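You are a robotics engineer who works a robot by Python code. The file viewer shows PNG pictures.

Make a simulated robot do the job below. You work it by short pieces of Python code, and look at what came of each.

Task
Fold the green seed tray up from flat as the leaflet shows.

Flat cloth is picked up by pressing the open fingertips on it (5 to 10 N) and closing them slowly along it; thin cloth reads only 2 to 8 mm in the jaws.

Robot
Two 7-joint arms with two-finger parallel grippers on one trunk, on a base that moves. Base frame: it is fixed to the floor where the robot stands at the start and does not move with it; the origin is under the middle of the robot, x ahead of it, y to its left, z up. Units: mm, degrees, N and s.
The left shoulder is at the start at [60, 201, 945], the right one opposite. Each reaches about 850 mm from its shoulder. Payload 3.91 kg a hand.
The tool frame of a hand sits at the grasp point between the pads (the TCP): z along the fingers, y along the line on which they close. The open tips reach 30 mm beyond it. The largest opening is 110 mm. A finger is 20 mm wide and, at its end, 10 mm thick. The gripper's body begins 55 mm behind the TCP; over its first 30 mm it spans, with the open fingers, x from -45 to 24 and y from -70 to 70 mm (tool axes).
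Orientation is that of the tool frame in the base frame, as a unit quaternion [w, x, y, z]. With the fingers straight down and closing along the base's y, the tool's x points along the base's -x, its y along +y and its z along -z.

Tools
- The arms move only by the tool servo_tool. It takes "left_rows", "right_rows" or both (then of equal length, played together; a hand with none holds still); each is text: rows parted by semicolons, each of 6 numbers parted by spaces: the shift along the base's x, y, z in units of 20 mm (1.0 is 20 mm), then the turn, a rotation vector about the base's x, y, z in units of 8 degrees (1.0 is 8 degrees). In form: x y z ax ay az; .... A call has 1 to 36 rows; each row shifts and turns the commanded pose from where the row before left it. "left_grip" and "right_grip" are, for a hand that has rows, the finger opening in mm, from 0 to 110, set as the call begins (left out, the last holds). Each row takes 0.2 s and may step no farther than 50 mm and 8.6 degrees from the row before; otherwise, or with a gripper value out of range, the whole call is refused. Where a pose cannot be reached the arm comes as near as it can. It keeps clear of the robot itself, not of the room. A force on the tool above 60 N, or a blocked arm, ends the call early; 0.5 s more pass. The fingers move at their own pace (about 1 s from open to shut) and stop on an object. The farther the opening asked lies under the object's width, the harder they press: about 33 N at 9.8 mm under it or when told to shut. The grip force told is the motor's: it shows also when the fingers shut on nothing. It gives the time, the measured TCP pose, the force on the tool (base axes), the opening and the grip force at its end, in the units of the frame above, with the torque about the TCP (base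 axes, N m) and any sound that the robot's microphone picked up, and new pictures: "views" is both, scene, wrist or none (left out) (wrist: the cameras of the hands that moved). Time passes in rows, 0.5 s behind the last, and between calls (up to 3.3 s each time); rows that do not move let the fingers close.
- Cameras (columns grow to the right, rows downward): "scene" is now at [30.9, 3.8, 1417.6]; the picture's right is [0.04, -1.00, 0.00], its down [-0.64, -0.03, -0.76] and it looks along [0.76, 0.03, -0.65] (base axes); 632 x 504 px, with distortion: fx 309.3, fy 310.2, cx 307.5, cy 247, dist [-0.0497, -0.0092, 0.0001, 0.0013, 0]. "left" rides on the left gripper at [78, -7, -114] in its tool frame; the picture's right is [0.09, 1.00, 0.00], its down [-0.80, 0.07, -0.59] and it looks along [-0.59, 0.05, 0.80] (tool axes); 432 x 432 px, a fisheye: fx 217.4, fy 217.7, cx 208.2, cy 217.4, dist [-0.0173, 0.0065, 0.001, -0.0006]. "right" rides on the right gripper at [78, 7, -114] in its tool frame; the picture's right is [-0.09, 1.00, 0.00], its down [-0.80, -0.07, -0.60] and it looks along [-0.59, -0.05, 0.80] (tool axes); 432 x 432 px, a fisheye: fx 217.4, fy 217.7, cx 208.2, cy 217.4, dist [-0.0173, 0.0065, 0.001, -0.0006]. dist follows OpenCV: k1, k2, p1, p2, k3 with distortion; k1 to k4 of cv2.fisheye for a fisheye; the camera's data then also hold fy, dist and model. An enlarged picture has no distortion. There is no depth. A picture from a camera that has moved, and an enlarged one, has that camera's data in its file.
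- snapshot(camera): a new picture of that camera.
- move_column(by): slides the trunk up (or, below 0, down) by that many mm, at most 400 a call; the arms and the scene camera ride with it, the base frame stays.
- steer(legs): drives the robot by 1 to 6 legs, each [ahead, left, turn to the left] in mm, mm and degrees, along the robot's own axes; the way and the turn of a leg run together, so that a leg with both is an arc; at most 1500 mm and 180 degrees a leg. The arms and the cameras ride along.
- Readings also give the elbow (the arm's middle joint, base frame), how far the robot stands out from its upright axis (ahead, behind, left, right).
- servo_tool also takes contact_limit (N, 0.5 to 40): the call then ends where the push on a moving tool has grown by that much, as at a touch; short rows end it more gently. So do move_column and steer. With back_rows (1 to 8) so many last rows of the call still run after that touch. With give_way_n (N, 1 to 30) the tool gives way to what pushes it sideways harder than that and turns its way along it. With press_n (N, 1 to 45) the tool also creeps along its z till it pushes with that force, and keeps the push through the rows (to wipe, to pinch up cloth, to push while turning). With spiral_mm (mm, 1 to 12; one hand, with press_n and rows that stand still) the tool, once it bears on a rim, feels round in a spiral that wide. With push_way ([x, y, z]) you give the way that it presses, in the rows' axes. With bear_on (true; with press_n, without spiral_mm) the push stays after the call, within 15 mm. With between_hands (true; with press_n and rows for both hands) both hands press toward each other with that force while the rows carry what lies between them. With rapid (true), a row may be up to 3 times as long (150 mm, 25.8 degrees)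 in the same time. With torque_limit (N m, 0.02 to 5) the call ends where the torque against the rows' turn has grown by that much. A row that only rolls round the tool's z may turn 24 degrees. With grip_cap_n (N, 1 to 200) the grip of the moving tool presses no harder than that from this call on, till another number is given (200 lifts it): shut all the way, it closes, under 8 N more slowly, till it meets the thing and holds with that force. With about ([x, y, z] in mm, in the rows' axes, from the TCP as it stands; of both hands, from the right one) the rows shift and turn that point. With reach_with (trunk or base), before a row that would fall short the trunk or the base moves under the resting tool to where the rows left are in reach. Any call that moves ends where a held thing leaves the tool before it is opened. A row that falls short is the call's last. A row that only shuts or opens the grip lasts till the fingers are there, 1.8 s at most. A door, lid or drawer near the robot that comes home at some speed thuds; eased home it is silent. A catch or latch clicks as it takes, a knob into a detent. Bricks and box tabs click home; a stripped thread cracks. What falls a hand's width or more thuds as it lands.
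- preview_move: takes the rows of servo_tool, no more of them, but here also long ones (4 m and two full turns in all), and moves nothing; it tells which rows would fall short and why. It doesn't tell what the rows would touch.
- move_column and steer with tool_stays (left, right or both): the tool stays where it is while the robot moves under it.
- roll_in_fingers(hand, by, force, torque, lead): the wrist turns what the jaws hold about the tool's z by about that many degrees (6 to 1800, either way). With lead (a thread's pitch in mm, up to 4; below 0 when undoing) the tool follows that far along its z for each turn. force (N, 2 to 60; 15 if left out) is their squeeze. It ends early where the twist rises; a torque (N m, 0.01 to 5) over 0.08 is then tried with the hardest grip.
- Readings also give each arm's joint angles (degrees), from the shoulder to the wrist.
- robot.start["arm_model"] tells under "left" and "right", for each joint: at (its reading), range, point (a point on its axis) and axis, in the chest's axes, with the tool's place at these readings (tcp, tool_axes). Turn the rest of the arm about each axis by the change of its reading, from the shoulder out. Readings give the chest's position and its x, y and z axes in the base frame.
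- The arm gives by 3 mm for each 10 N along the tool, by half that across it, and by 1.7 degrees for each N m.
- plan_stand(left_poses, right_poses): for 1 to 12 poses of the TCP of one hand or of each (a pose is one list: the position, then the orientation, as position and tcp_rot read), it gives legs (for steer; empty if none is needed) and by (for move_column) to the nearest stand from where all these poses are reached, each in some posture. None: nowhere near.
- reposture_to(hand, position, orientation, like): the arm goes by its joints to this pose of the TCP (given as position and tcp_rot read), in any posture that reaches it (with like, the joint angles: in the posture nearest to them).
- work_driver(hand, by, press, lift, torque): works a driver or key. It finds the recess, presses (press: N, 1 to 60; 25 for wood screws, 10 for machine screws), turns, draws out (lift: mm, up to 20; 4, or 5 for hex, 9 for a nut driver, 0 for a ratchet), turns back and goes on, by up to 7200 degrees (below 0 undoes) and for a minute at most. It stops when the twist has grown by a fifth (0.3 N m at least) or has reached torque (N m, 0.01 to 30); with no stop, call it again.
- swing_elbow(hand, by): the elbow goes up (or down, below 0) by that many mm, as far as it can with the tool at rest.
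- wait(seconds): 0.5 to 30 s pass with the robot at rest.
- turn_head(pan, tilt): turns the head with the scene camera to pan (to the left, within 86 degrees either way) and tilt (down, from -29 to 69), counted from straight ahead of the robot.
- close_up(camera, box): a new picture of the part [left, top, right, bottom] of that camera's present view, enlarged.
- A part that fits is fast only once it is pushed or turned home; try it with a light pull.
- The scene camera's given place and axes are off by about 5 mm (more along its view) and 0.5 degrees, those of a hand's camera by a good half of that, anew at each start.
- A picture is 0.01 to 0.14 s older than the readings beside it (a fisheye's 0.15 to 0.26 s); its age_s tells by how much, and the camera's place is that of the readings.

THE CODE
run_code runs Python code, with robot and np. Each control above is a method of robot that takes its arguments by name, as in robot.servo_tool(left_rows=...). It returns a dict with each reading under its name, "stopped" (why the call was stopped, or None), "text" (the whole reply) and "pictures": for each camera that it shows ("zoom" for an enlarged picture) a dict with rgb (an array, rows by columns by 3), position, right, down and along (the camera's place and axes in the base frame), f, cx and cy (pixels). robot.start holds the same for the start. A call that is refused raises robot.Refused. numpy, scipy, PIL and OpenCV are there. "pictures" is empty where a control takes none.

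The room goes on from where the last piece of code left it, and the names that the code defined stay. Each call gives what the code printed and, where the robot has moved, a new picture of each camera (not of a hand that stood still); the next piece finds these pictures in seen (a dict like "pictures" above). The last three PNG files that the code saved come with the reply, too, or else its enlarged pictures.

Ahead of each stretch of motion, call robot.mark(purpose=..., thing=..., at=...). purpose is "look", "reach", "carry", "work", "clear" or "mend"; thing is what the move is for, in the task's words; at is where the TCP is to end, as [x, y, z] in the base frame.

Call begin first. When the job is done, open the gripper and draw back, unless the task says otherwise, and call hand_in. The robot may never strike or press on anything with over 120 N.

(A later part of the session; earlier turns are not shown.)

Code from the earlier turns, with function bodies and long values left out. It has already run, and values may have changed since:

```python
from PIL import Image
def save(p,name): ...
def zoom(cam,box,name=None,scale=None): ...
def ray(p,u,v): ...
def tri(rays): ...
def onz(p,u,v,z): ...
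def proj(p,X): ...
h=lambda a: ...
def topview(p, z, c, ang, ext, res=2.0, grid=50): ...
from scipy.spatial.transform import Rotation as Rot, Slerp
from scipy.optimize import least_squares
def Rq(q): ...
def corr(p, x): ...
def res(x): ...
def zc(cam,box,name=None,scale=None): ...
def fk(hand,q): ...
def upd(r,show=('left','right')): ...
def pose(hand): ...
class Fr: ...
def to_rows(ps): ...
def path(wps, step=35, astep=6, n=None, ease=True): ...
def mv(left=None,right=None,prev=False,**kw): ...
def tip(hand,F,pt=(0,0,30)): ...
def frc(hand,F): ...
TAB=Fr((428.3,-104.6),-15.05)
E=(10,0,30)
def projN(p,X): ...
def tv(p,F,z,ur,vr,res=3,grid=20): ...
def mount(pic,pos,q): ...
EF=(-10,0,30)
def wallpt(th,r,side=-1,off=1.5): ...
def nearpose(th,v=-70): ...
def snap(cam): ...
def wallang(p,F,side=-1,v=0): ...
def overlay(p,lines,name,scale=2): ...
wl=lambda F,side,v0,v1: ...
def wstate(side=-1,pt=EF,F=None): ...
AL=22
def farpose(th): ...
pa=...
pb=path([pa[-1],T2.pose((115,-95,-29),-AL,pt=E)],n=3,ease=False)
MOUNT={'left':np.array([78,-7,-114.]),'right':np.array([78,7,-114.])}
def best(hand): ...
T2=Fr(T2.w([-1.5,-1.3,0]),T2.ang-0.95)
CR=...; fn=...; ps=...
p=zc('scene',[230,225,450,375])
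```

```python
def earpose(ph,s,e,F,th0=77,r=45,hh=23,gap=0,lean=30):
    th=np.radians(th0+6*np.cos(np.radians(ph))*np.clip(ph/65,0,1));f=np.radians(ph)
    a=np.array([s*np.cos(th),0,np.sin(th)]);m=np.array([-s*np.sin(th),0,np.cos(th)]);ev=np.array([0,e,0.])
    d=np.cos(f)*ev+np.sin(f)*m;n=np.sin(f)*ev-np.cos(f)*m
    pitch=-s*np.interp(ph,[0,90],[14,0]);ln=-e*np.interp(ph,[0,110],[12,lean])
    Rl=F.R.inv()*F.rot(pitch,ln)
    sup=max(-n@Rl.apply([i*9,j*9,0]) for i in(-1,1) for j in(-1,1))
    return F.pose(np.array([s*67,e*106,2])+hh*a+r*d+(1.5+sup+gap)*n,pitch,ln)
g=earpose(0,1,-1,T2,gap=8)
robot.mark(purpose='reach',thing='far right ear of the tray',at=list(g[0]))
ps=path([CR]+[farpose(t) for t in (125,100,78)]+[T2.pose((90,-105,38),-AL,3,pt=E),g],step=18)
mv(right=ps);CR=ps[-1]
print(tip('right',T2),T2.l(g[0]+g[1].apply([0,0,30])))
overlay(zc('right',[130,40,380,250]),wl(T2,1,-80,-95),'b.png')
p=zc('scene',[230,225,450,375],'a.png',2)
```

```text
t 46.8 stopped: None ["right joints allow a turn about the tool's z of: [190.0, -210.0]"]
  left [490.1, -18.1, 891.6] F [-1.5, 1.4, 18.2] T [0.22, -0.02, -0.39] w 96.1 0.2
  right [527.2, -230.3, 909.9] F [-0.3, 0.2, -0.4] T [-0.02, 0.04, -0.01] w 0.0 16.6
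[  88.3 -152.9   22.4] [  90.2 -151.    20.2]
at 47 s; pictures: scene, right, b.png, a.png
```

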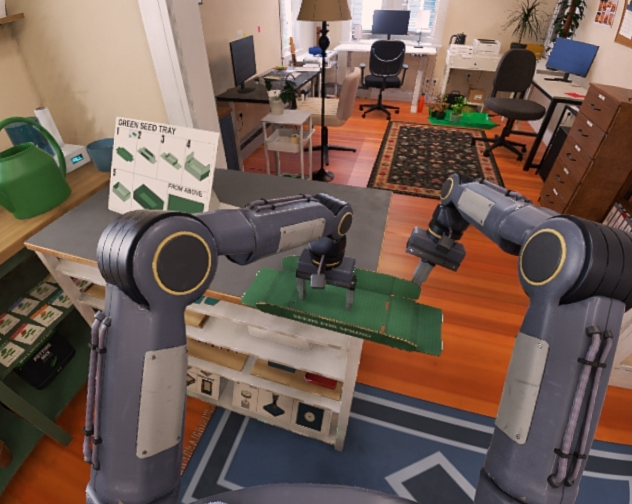

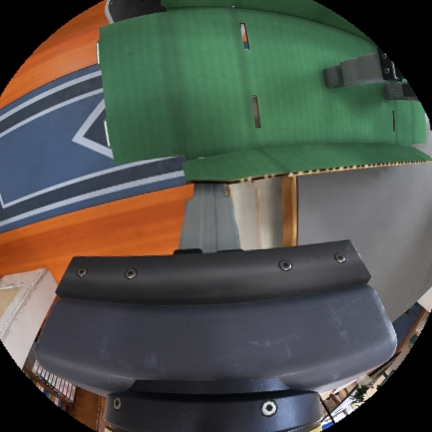

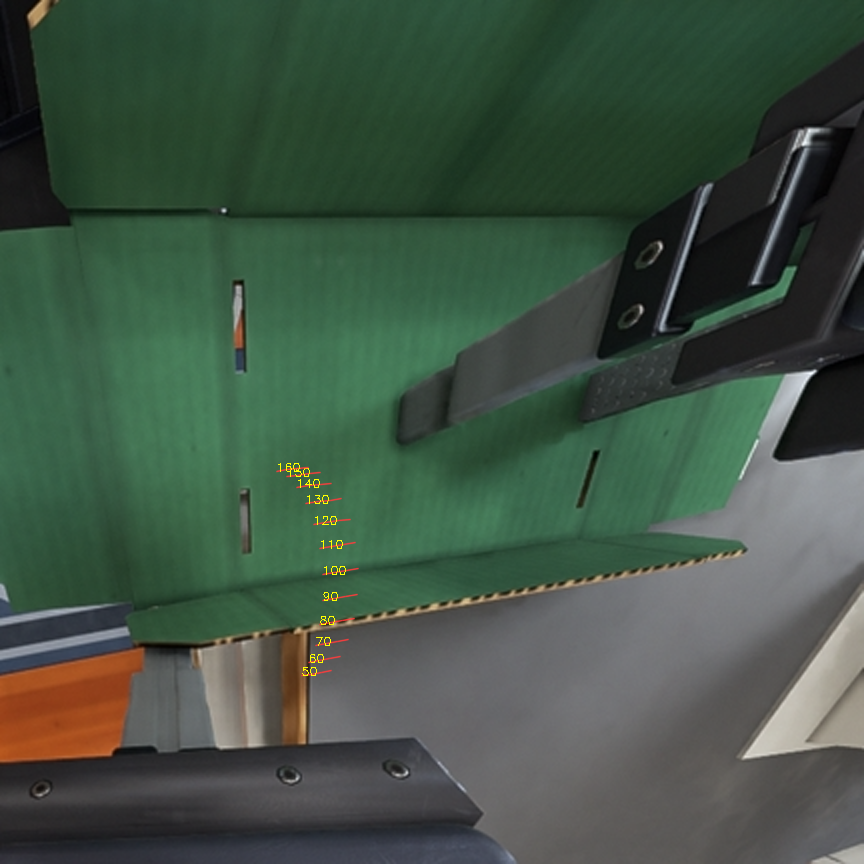

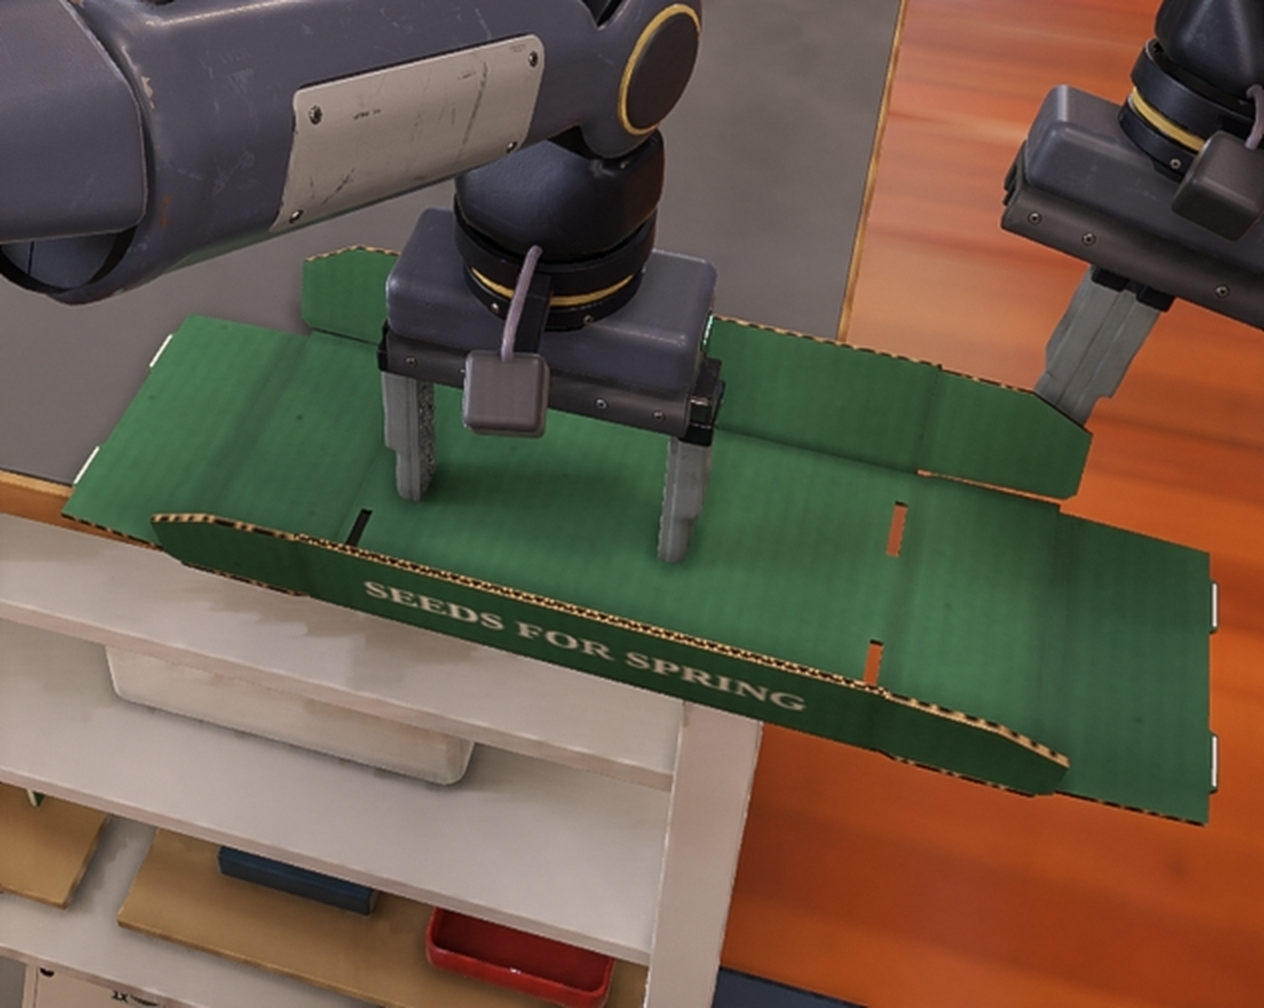

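```python
def earlines(F,s,e,th=78,angs=range(60,170,10)):
    t=np.radians(th);a=np.array([s*np.cos(t),0,np.sin(t)]);m=np.array([-s*np.sin(t),0,np.cos(t)]);out=[]
    for ph in angs:
        d=np.cos(np.radians(ph))*np.array([0,e,0])+np.sin(np.radians(ph))*m;o=np.array([s*67,e*106,2])
        out.append((ph,[F.w(o+52*a),F.w(o+49.5*a+36*d),F.w(o+35*a+62*d)]))
    return out
CR=(best('right')[0],CR[1])
robot.mark(purpose='work',thing='far right ear of the tray',at=list(earpose(148,1,-1,T2,80)[0]))
ps=path([CR]+[earpose(t,1,-1,T2,80) for t in range(10,141,10)],step=12,astep=4)
mv(right=ps,prev=True)
mv(right=ps);CR=ps[-1]
print(tip('right',T2),T2.l(CR[0]+CR[1].apply([0,0,30])),frc('right',T2))
overlay(zc('scene',[335,255,435,345]),earlines(T2,1,-1,75,(120,140,160)),'a.png')
overlay(zc('right',[110,70,310,270]),earlines(T2,1,-1,75,(120,140,160)),'b.png')
```

```text
every row is in reach
t 49.7 stopped: None ["right joints allow a turn about the tool's z of: [200.0, -240.0]"]
  left [490.2, -18.2, 891.6] F [-0.1, 0.6, 18.0] T [0.22, -0.06, -0.31] w 96.1 0.5
  right [490.9, -150.1, 919.9] F [0.9, 0.3, 0.4] T [0.0, 0.03, 0.01] w 0.0 17.0
[ 37.7 -77.7  34.9] [ 35.7 -79.4  33.9] [0.8 0.5 0.4]
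at 50 s; pictures: scene, right, a.png, b.png
```

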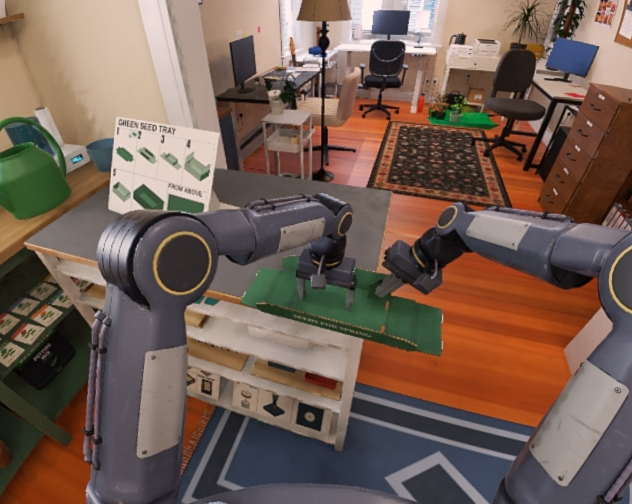

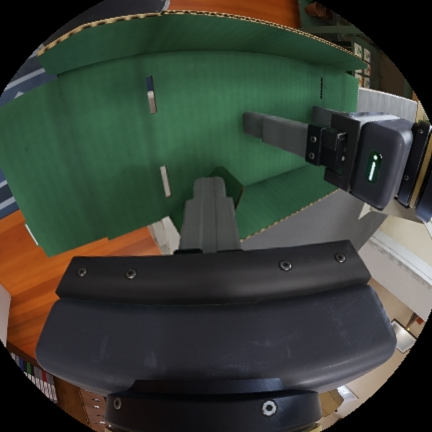

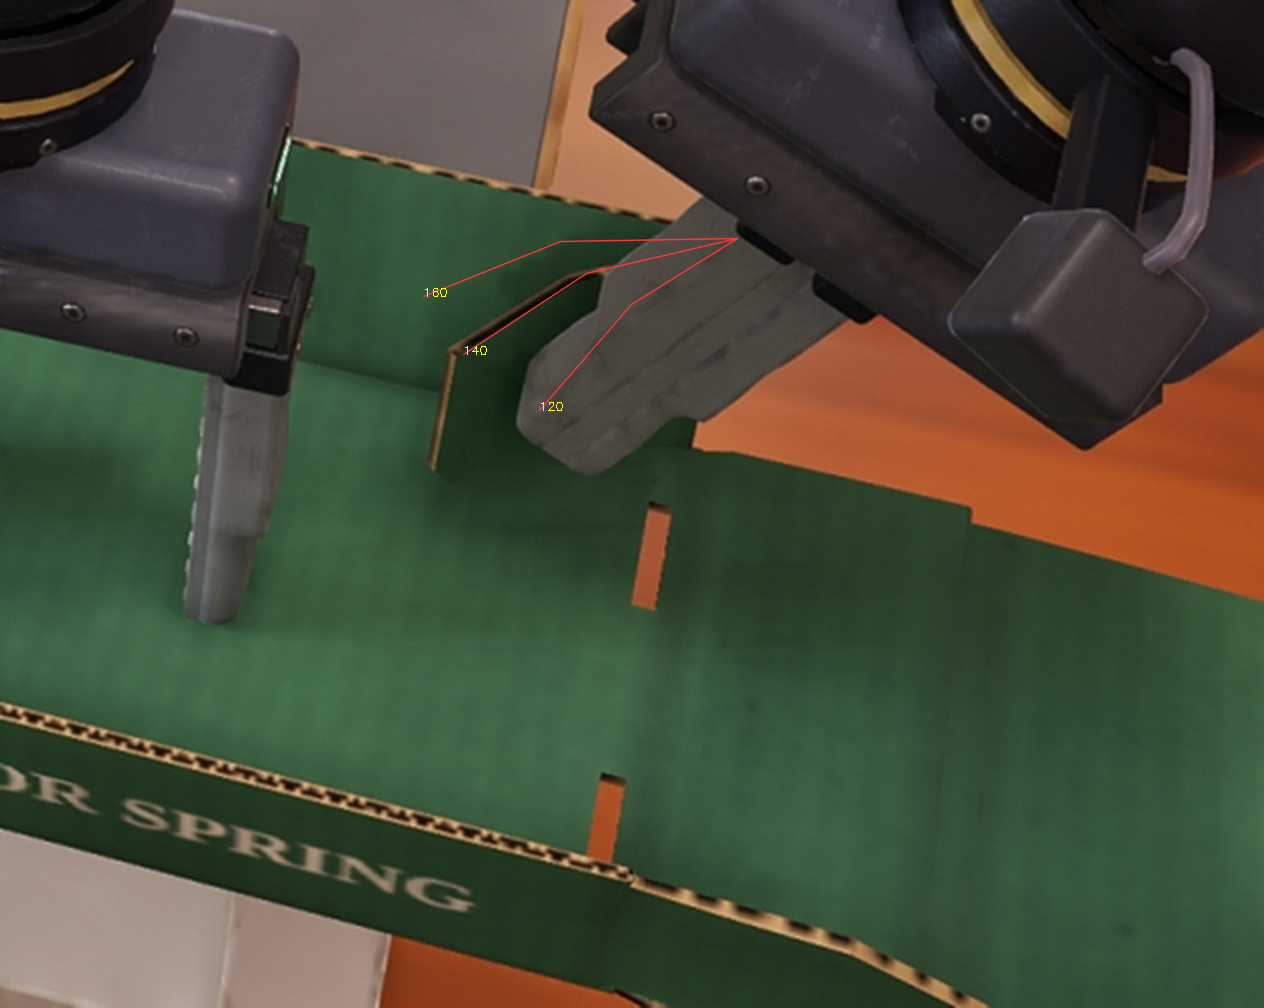

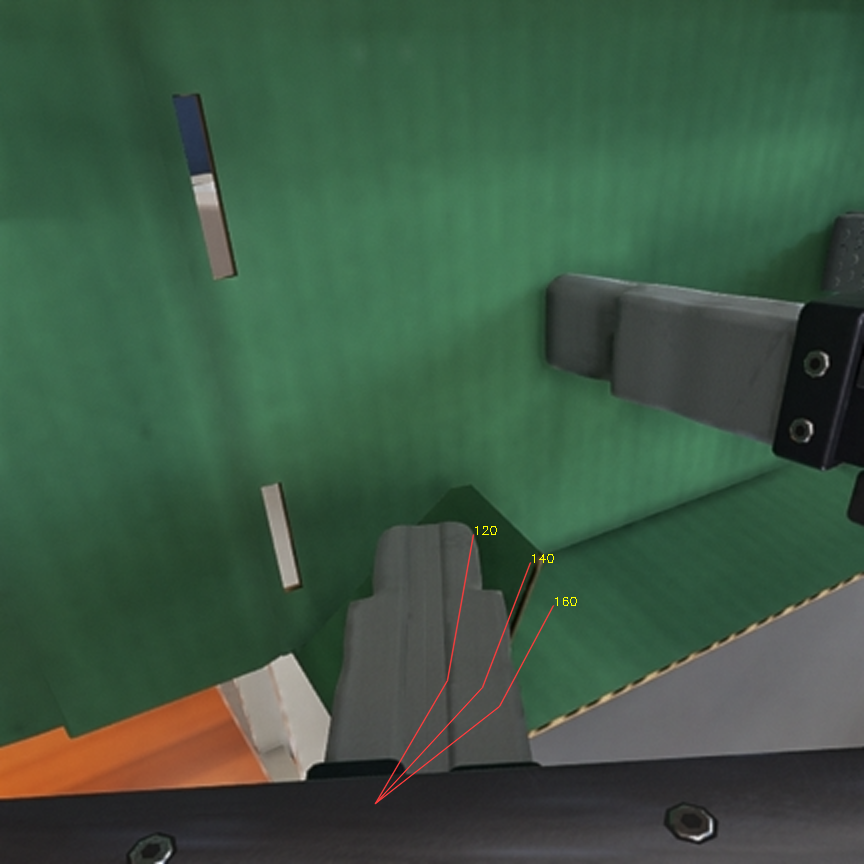

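```python
pa=path([CR,earpose(149,1,-1,T2,80)],n=2)
pb=path([pa[-1]]+[earpose(t,1,-1,T2,80) for t in (130,110,90)]+[T2.pose((12,-135,42),0,22)],n=6)
ps=pa+[pa[-1]]*2+pb[1:]
mv(right=ps);CR=ps[-1]
overlay(zc('scene',[335,255,435,345]),earlines(T2,1,-1,80,(70,80,90,100)),'a.png')
overlay(zc('right',[130,90,330,290]),earlines(T2,1,-1,80,(70,80,90,100)),'b.png')
```

```text
t 52.9 stopped: None ["right joints allow a turn about the tool's z of: [210.0, -240.0]"]
  left [490.3, -18.3, 891.6] F [-0.5, 1.9, 18.1] T [0.22, -0.06, -0.26] w 96.1 0.1
  right [453.9, -193.1, 929.3] F [0.7, -0.3, -0.1] T [-0.03, -0.01, -0.04] w 0.0 16.8
at 53 s; pictures: scene, right, a.png, b.png
```

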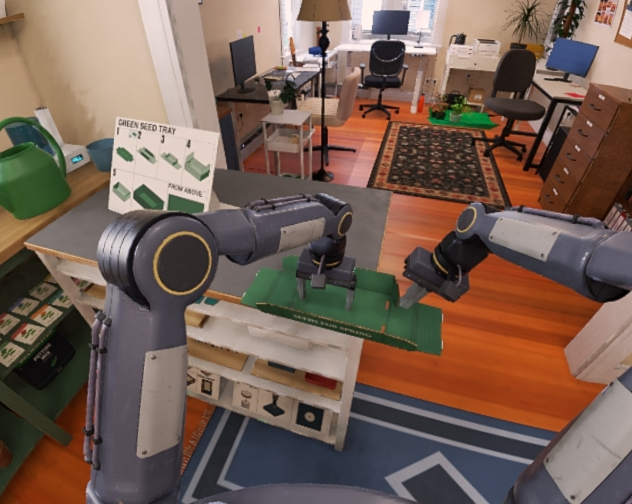

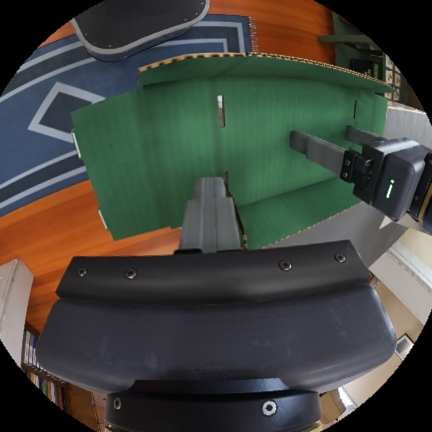

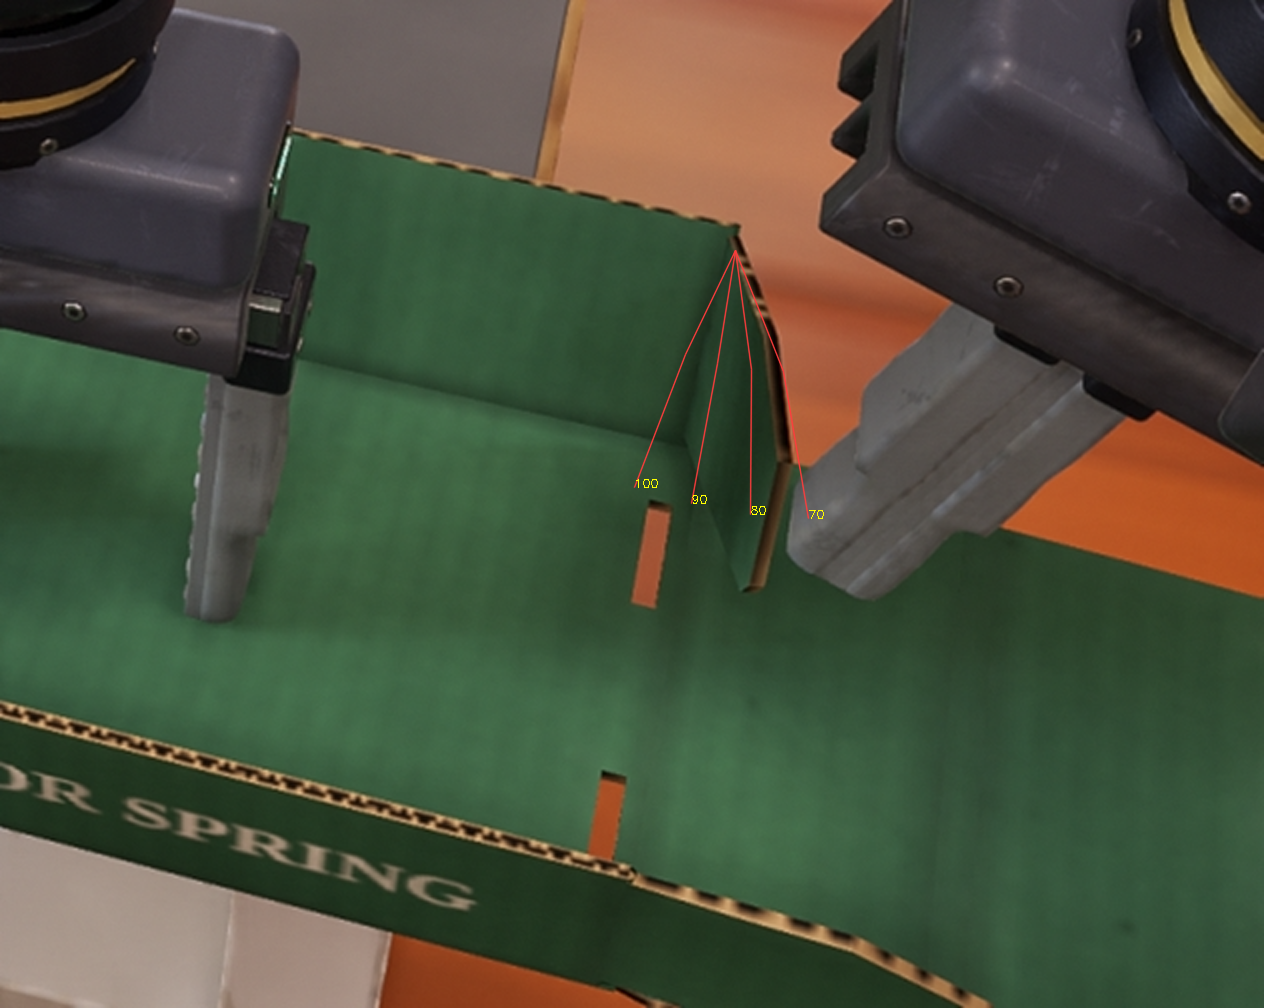

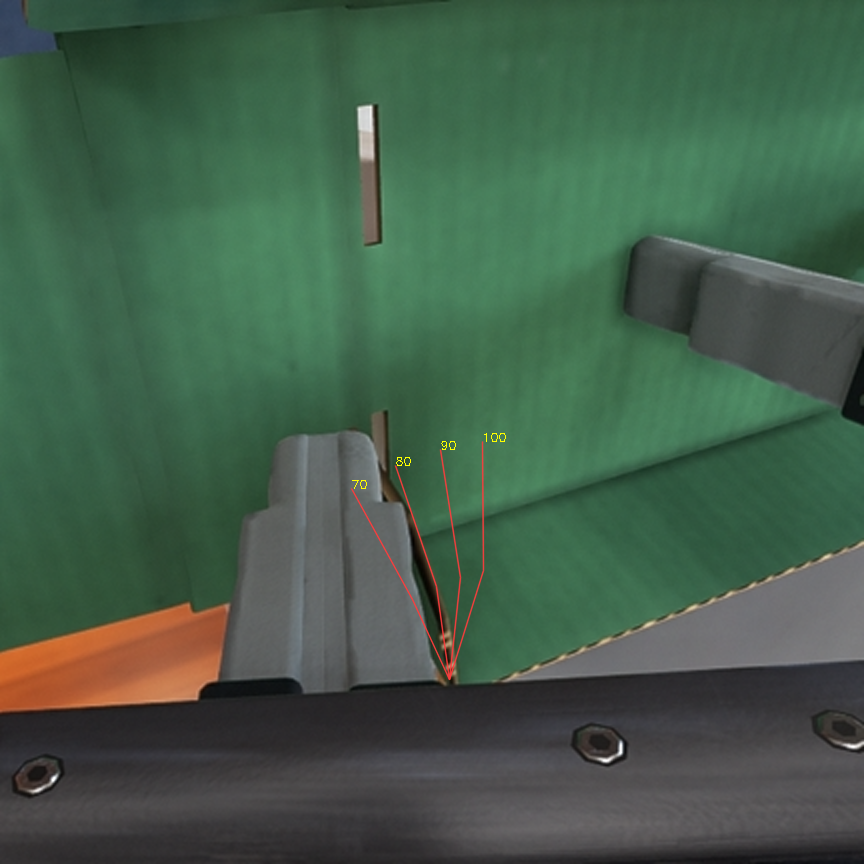

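```python
overlay(zc('left',[60,10,320,270]),wl(T2,-1,20,35),'b.png')
p=zc('scene',[335,255,435,345])
def earpts(F,s,e,th,ph):
    t=np.radians(th);a=np.array([s*np.cos(t),0,np.sin(t)]);m=np.array([-s*np.sin(t),0,np.cos(t)])
    d=np.cos(np.radians(ph))*np.array([0,e,0])+np.sin(np.radians(ph))*m;o=np.array([s*67,e*106,2])
    return F.w(np.array([o+53.5*a,o+35*a+62*d,o+7*a+62*d]))
def fitear(p,F,s,e,uv):
    r=least_squares(lambda x:np.concatenate([projN(p,P)-h(q) for P,q in zip(earpts(F,s,e,*x),uv) if q]),[78,70]);return r.x,r.fun
print(fitear(p,T2,1,-1,[(737,227),(784,459),(760,575)]))
```

```text
(array([70.2, 75.8]), array([ 1.2, -2.2,  1.4, -2.1, -1.6,  3.5]))
at 53 s; pictures: b.png
```

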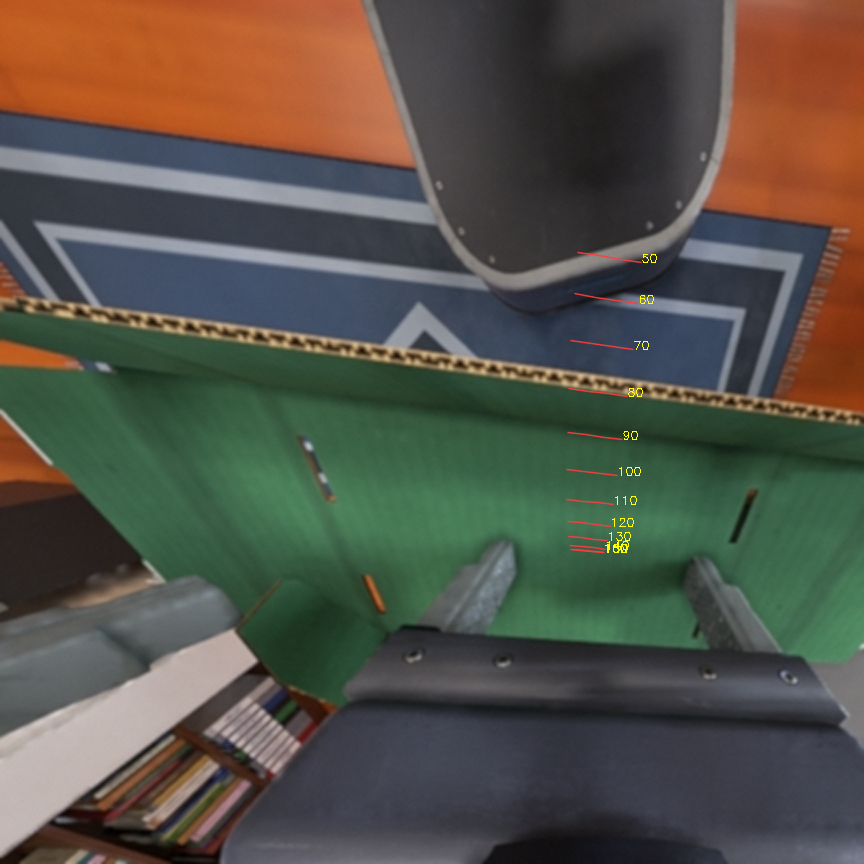

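```python
CR=(best('right')[0],CR[1])
g=earpose(0,-1,-1,T2,gap=8)
robot.mark(purpose='reach',thing='near right ear of the tray',at=list(g[0]))
pa=path([CR,T2.pose((-40,-152,62),7,17),T2.pose((-90,-156,62),13,13),T2.pose((-99,-153,42),14,12),g],step=22)
pb=path([g]+[earpose(t,-1,-1,T2,77) for t in list(range(10,141,10))+[153]],step=12,astep=4)
mv(right=pa+pb[1:],prev=True)
mv(right=pa);CR=(best('right')[0],pa[-1][1])
robot.mark(purpose='work',thing='near right ear of the tray',at=list(pb[-1][0]))
ps=path([CR]+[earpose(t,-1,-1,T2,77) for t in list(range(10,141,10))+[153]],step=12,astep=4)
mv(right=ps);CR=ps[-1]
print(tip('right',T2),T2.l(CR[0]+CR[1].apply([0,0,30])),frc('right',T2))
overlay(zc('scene',[335,265,435,355]),earlines(T2,-1,-1,72,(120,140,160)),'a.png')
```

```text
every row is in reach
t 55.3 stopped: None ["right joints allow a turn about the tool's z of: [130.0, -210.0]"]
  left [490.4, -18.4, 891.6] F [0.0, 1.3, 18.3] T [0.24, -0.06, -0.23] w 96.1 0.8
  right [343.1, -174.5, 909.4] F [-0.6, -0.2, -0.2] T [0.02, -0.02, -0.02] w 0.0 16.8
t 58.7 stopped: None ["right joints allow a turn about the tool's z of: [170.0, -250.0]"]
  left [490.4, -18.4, 891.6] F [-0.4, 0.2, 19.2] T [0.22, -0.08, -0.15] w 96.1 0.3
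  right [414.2, -119.4, 919.1] F [0.9, 0.1, 0.8] T [0.02, 0.03, -0.01] w 0.0 16.4
[-44.6 -70.1  34.1] [-45.2 -71.1  33.5] [0.8 0.4 0.8]
at 59 s; pictures: scene, right, a.png
```

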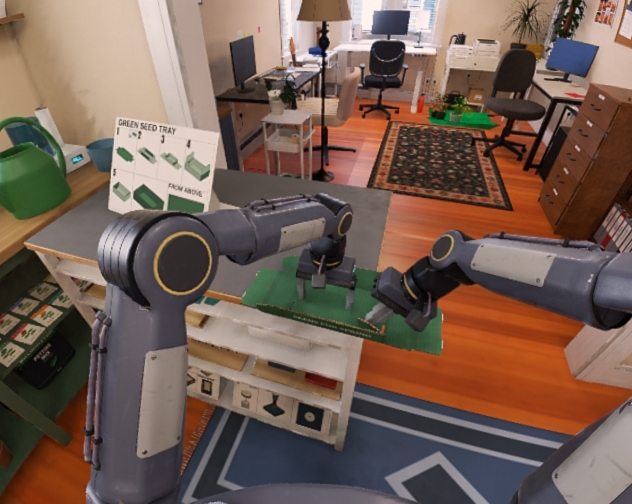

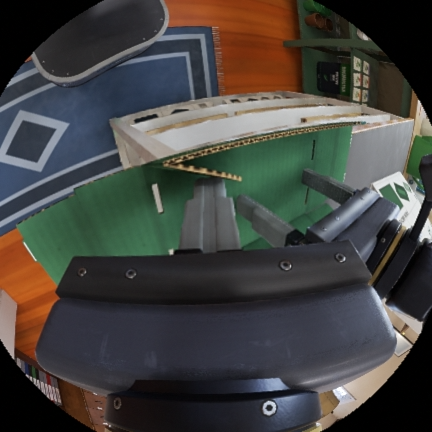

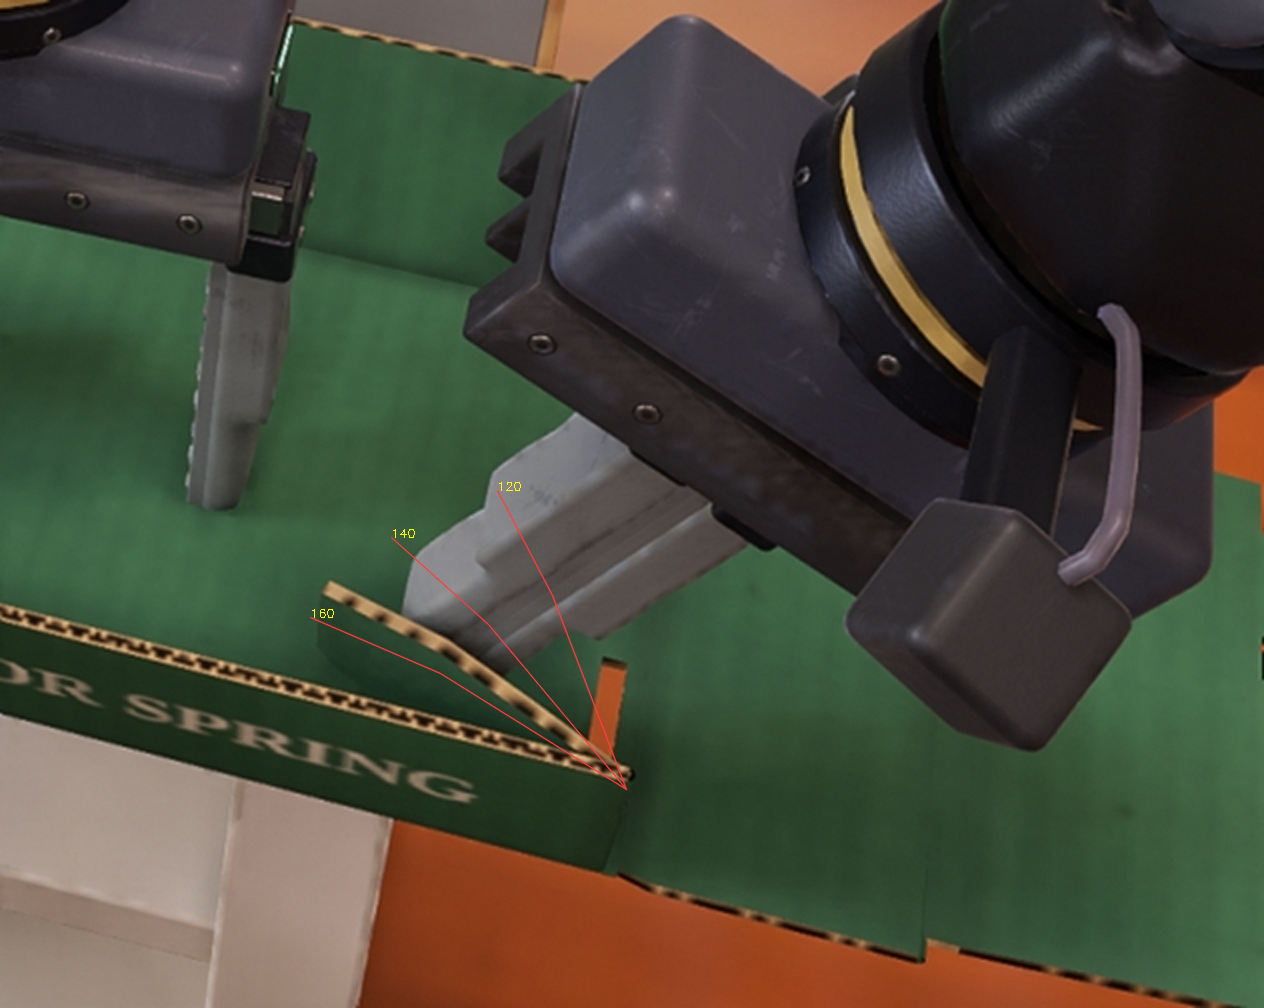

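```python
T3=Fr(TAB.w([116,138,0]),15);print(T3.c)
g=T3.pose((0,-115,85),0,8)
robot.mark(purpose='clear',thing='near right ear of the tray',at=list(g[0]))
ps=path([CR,T2.pose((-22,-74,33),0,30),T2.pose((2,-76,36),0,30),T2.pose((15,-85,70),0,27),T2.pose((50,-90,88),0,20,8),g],step=22)
mv(right=ps,prev=True)
mv(right=ps);CR=ps[-1]
p=zc('scene',[230,225,450,375],'a.png',2)
```

```text
[576.2  -1.5 859. ]
every row is in reach
t 62.1 stopped: None ["right joints allow a turn about the tool's z of: [190.0, -180.0]"]
  left [490.5, -18.5, 891.6] F [-0.6, 0.0, 18.4] T [0.2, -0.11, -0.08] w 96.1 0.1
  right [607.0, -114.4, 976.2] F [-0.3, -1.1, 0.1] T [0.01, 0.0, -0.01] w 0.0 17.0
at 62 s; pictures: scene, right, a.png
```

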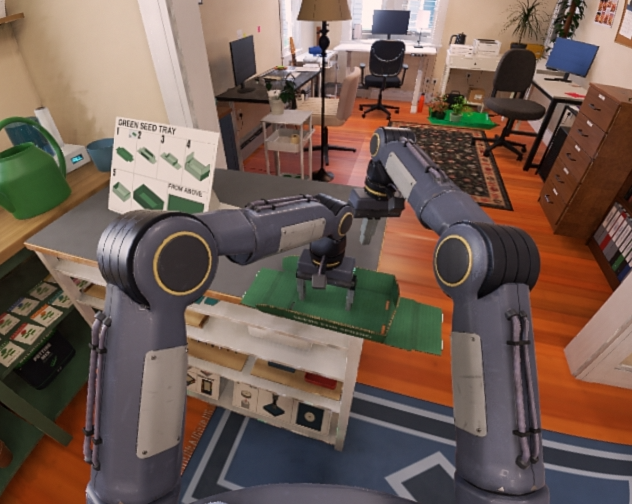

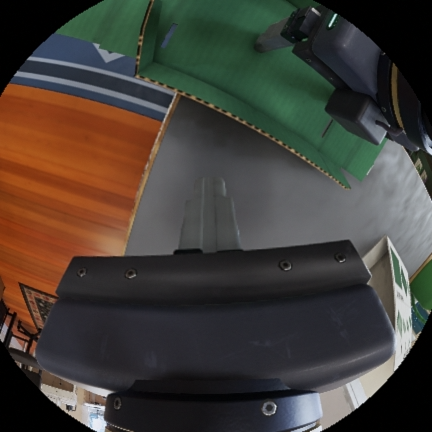

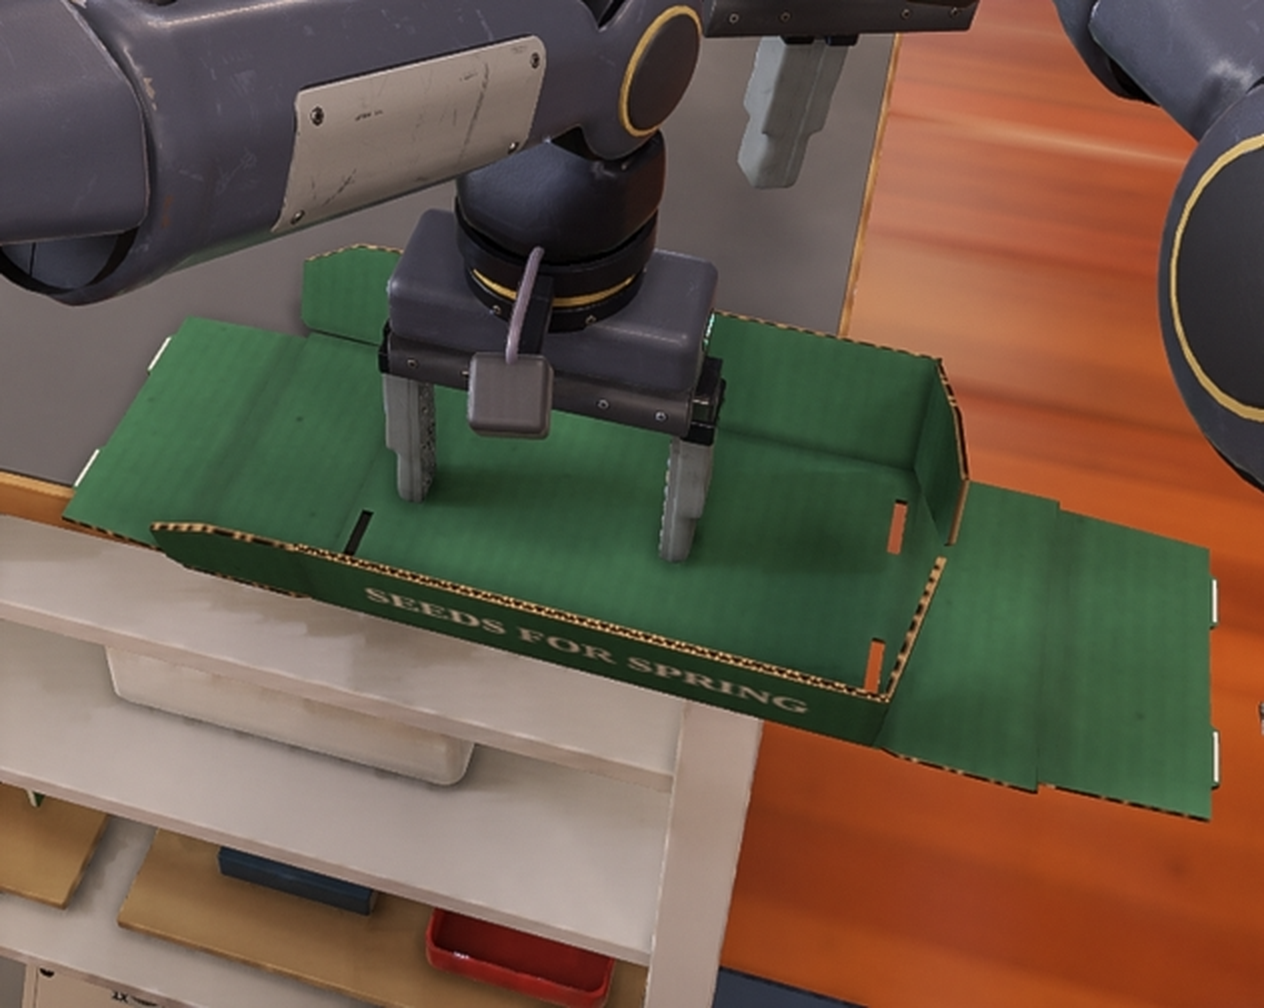

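```python
p0,r0=best('left')
g=(T3.w(T2.l(p0)+[3,1,0]),T3.R*T2.R.inv()*r0)
robot.mark(purpose='carry',thing='green seed tray, across the table corner',at=list(g[0]))
ps=path([(p0,r0),g],n=12)
mv(left=ps,prev=True)
mv(left=[ps[0]]+ps,press_n=15,push_way=[0,0,-1],bear_on=True)
print(tip('left',T3))
p=zc('scene',[220,200,420,350],'a.png',2)
Image.fromarray(tv(p,T3,3.5,(-140,140),(-240,240))).save('b.png')
Image.fromarray(tv(snap('left'),T3,3.5,(-140,140),(-240,240))).save('c.png')
```

```text
every row is in reach
t 65.0 stopped: None ["left joints allow a turn about the tool's z of: [230.0, -160.0]"]
  left [566.9, 29.7, 893.6] F [-5.9, -3.7, 17.3] T [0.44, 0.16, 0.08] w 95.4 0.1
  right [607.3, -115.4, 974.3] F [1.1, 0.0, 0.0] T [0.01, -0.02, -0.05] w 0.0 17.0
[-1.1 32.5  4.6]
at 65 s; pictures: scene, left, a.png, b.png, c.png
```

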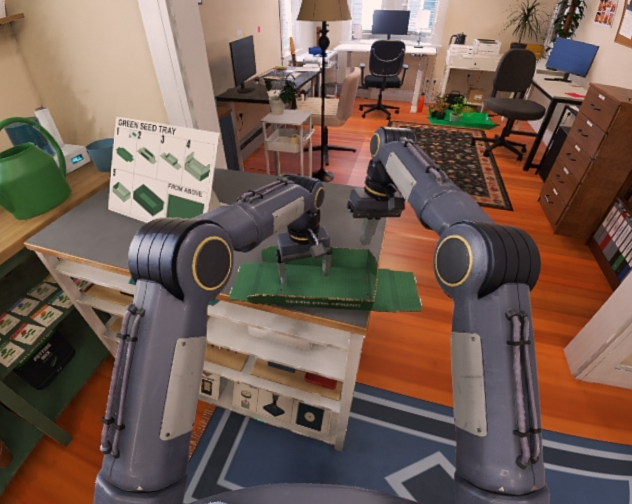

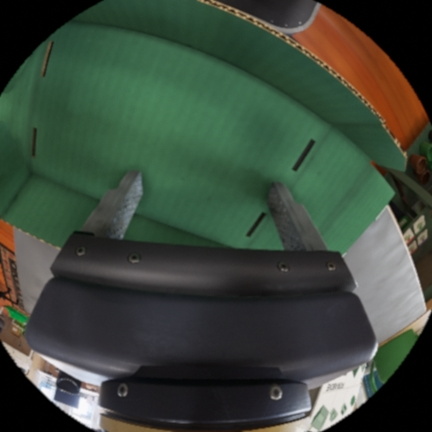

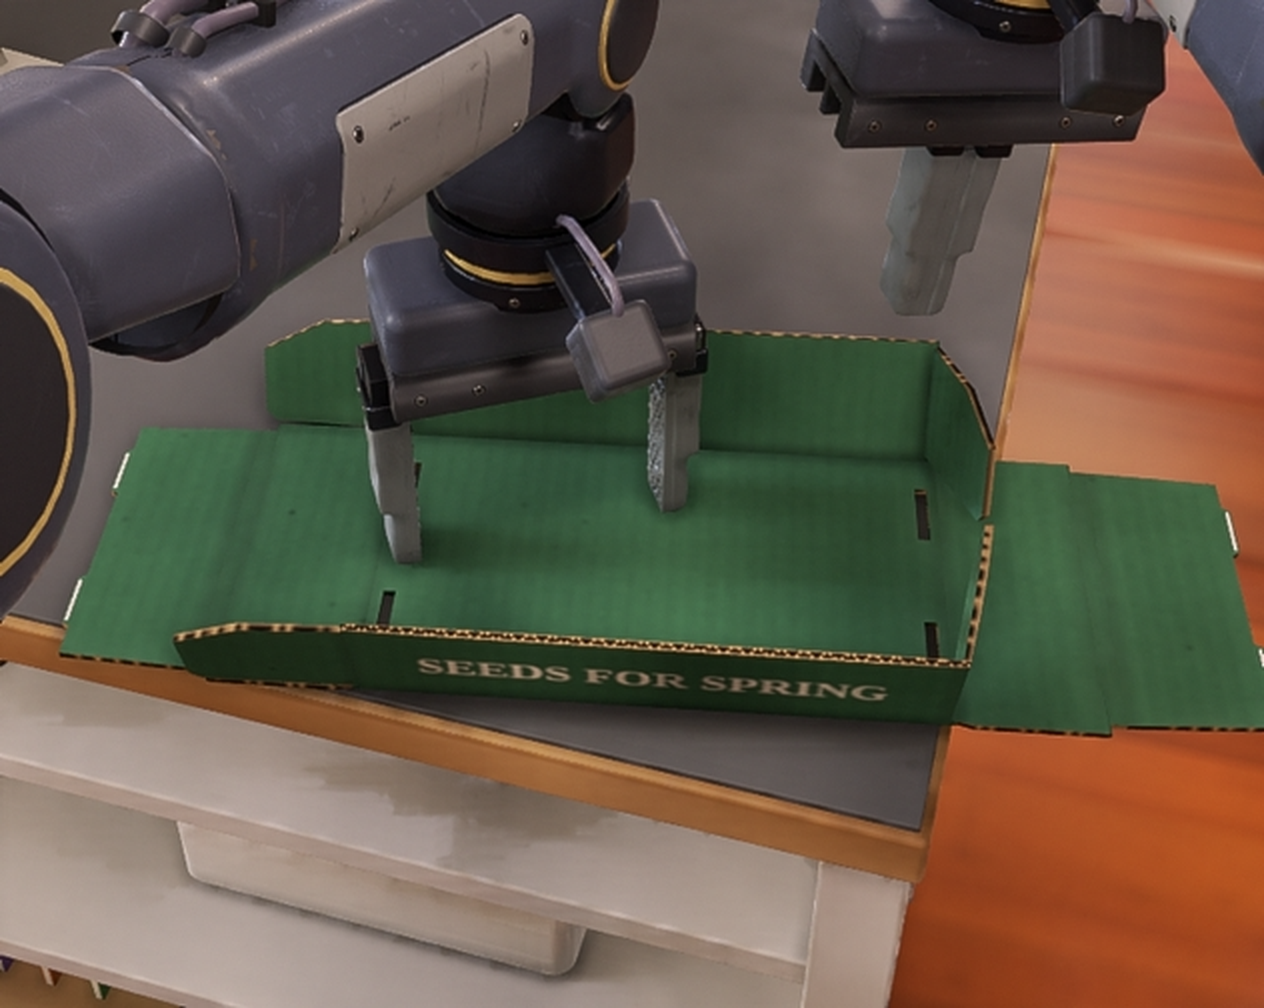

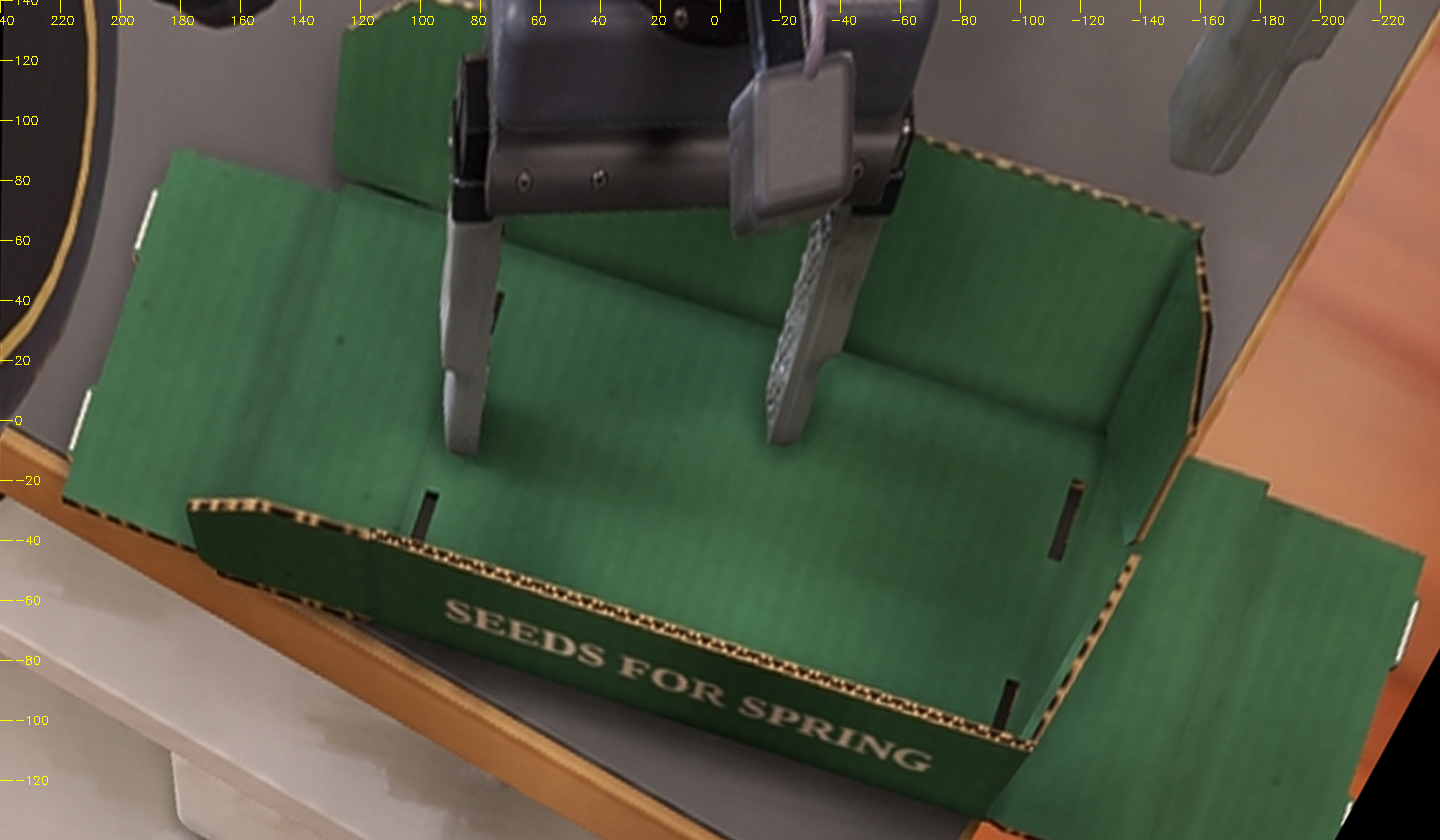

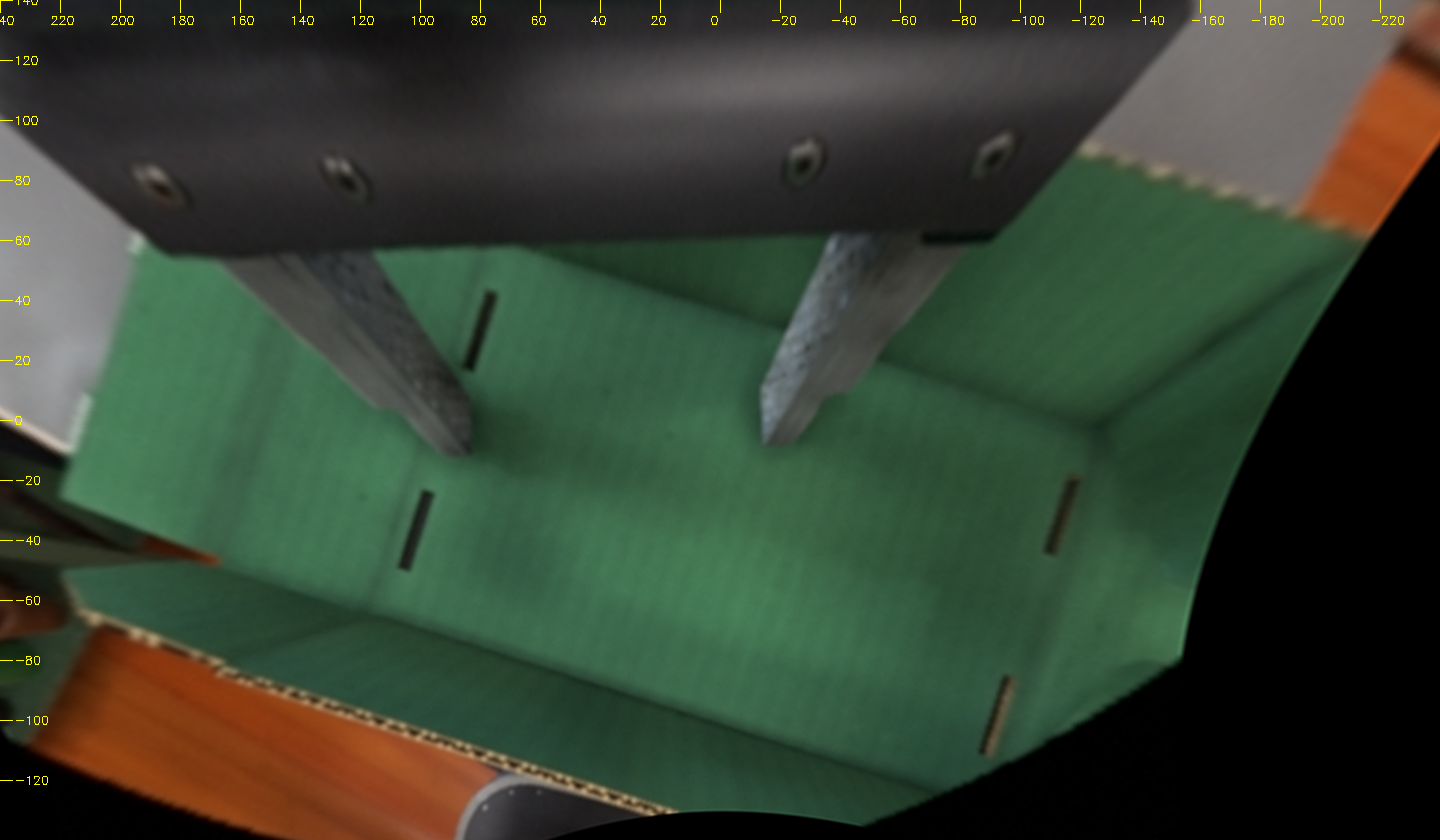

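```python
Tn=Fr(T3.w([-34.6,-6.7,0]),15-17.6)
p0,r0=best('left')
g=(p0+Tn.R.apply([-14,36,0]),Rot.from_euler('z',4,degrees=True)*Rot.from_rotvec(T3.R.apply([np.radians(0.7),0,0]))*r0)
robot.mark(purpose='mend',thing='green seed tray, across the table corner',at=list(g[0]))
ps=path([(p0,r0),g],n=6)
mv(left=[ps[0]]+ps,press_n=12,push_way=[0,0,-1],bear_on=True)
print(tip('left',Tn))
T4=Fr(Tn.w([-14,33,0]),Tn.ang+2)
p=zc('scene',[210,200,430,350],'a.png',2)
Image.fromarray(tv(p,T4,3.5,(-140,140),(-240,240))).save('b.png')
Image.fromarray(tv(snap('left'),T4,3.5,(-140,140),(-240,240))).save('c.png')
```

```text
t 66.9 stopped: None ["left joints allow a turn about the tool's z of: [240.0, -160.0]"]
  left [558.2, 66.1, 892.8] F [0.5, -6.4, 13.5] T [0.25, 0.07, 0.0] w 95.4 0.0
  right [607.7, -115.4, 974.3] F [0.1, 0.1, 0.2] T [0.04, 0.01, 0.02] w 0.0 17.3
[ 9.8 83.4  3.8]
at 67 s; pictures: scene, left, a.png, b.png, c.png
```

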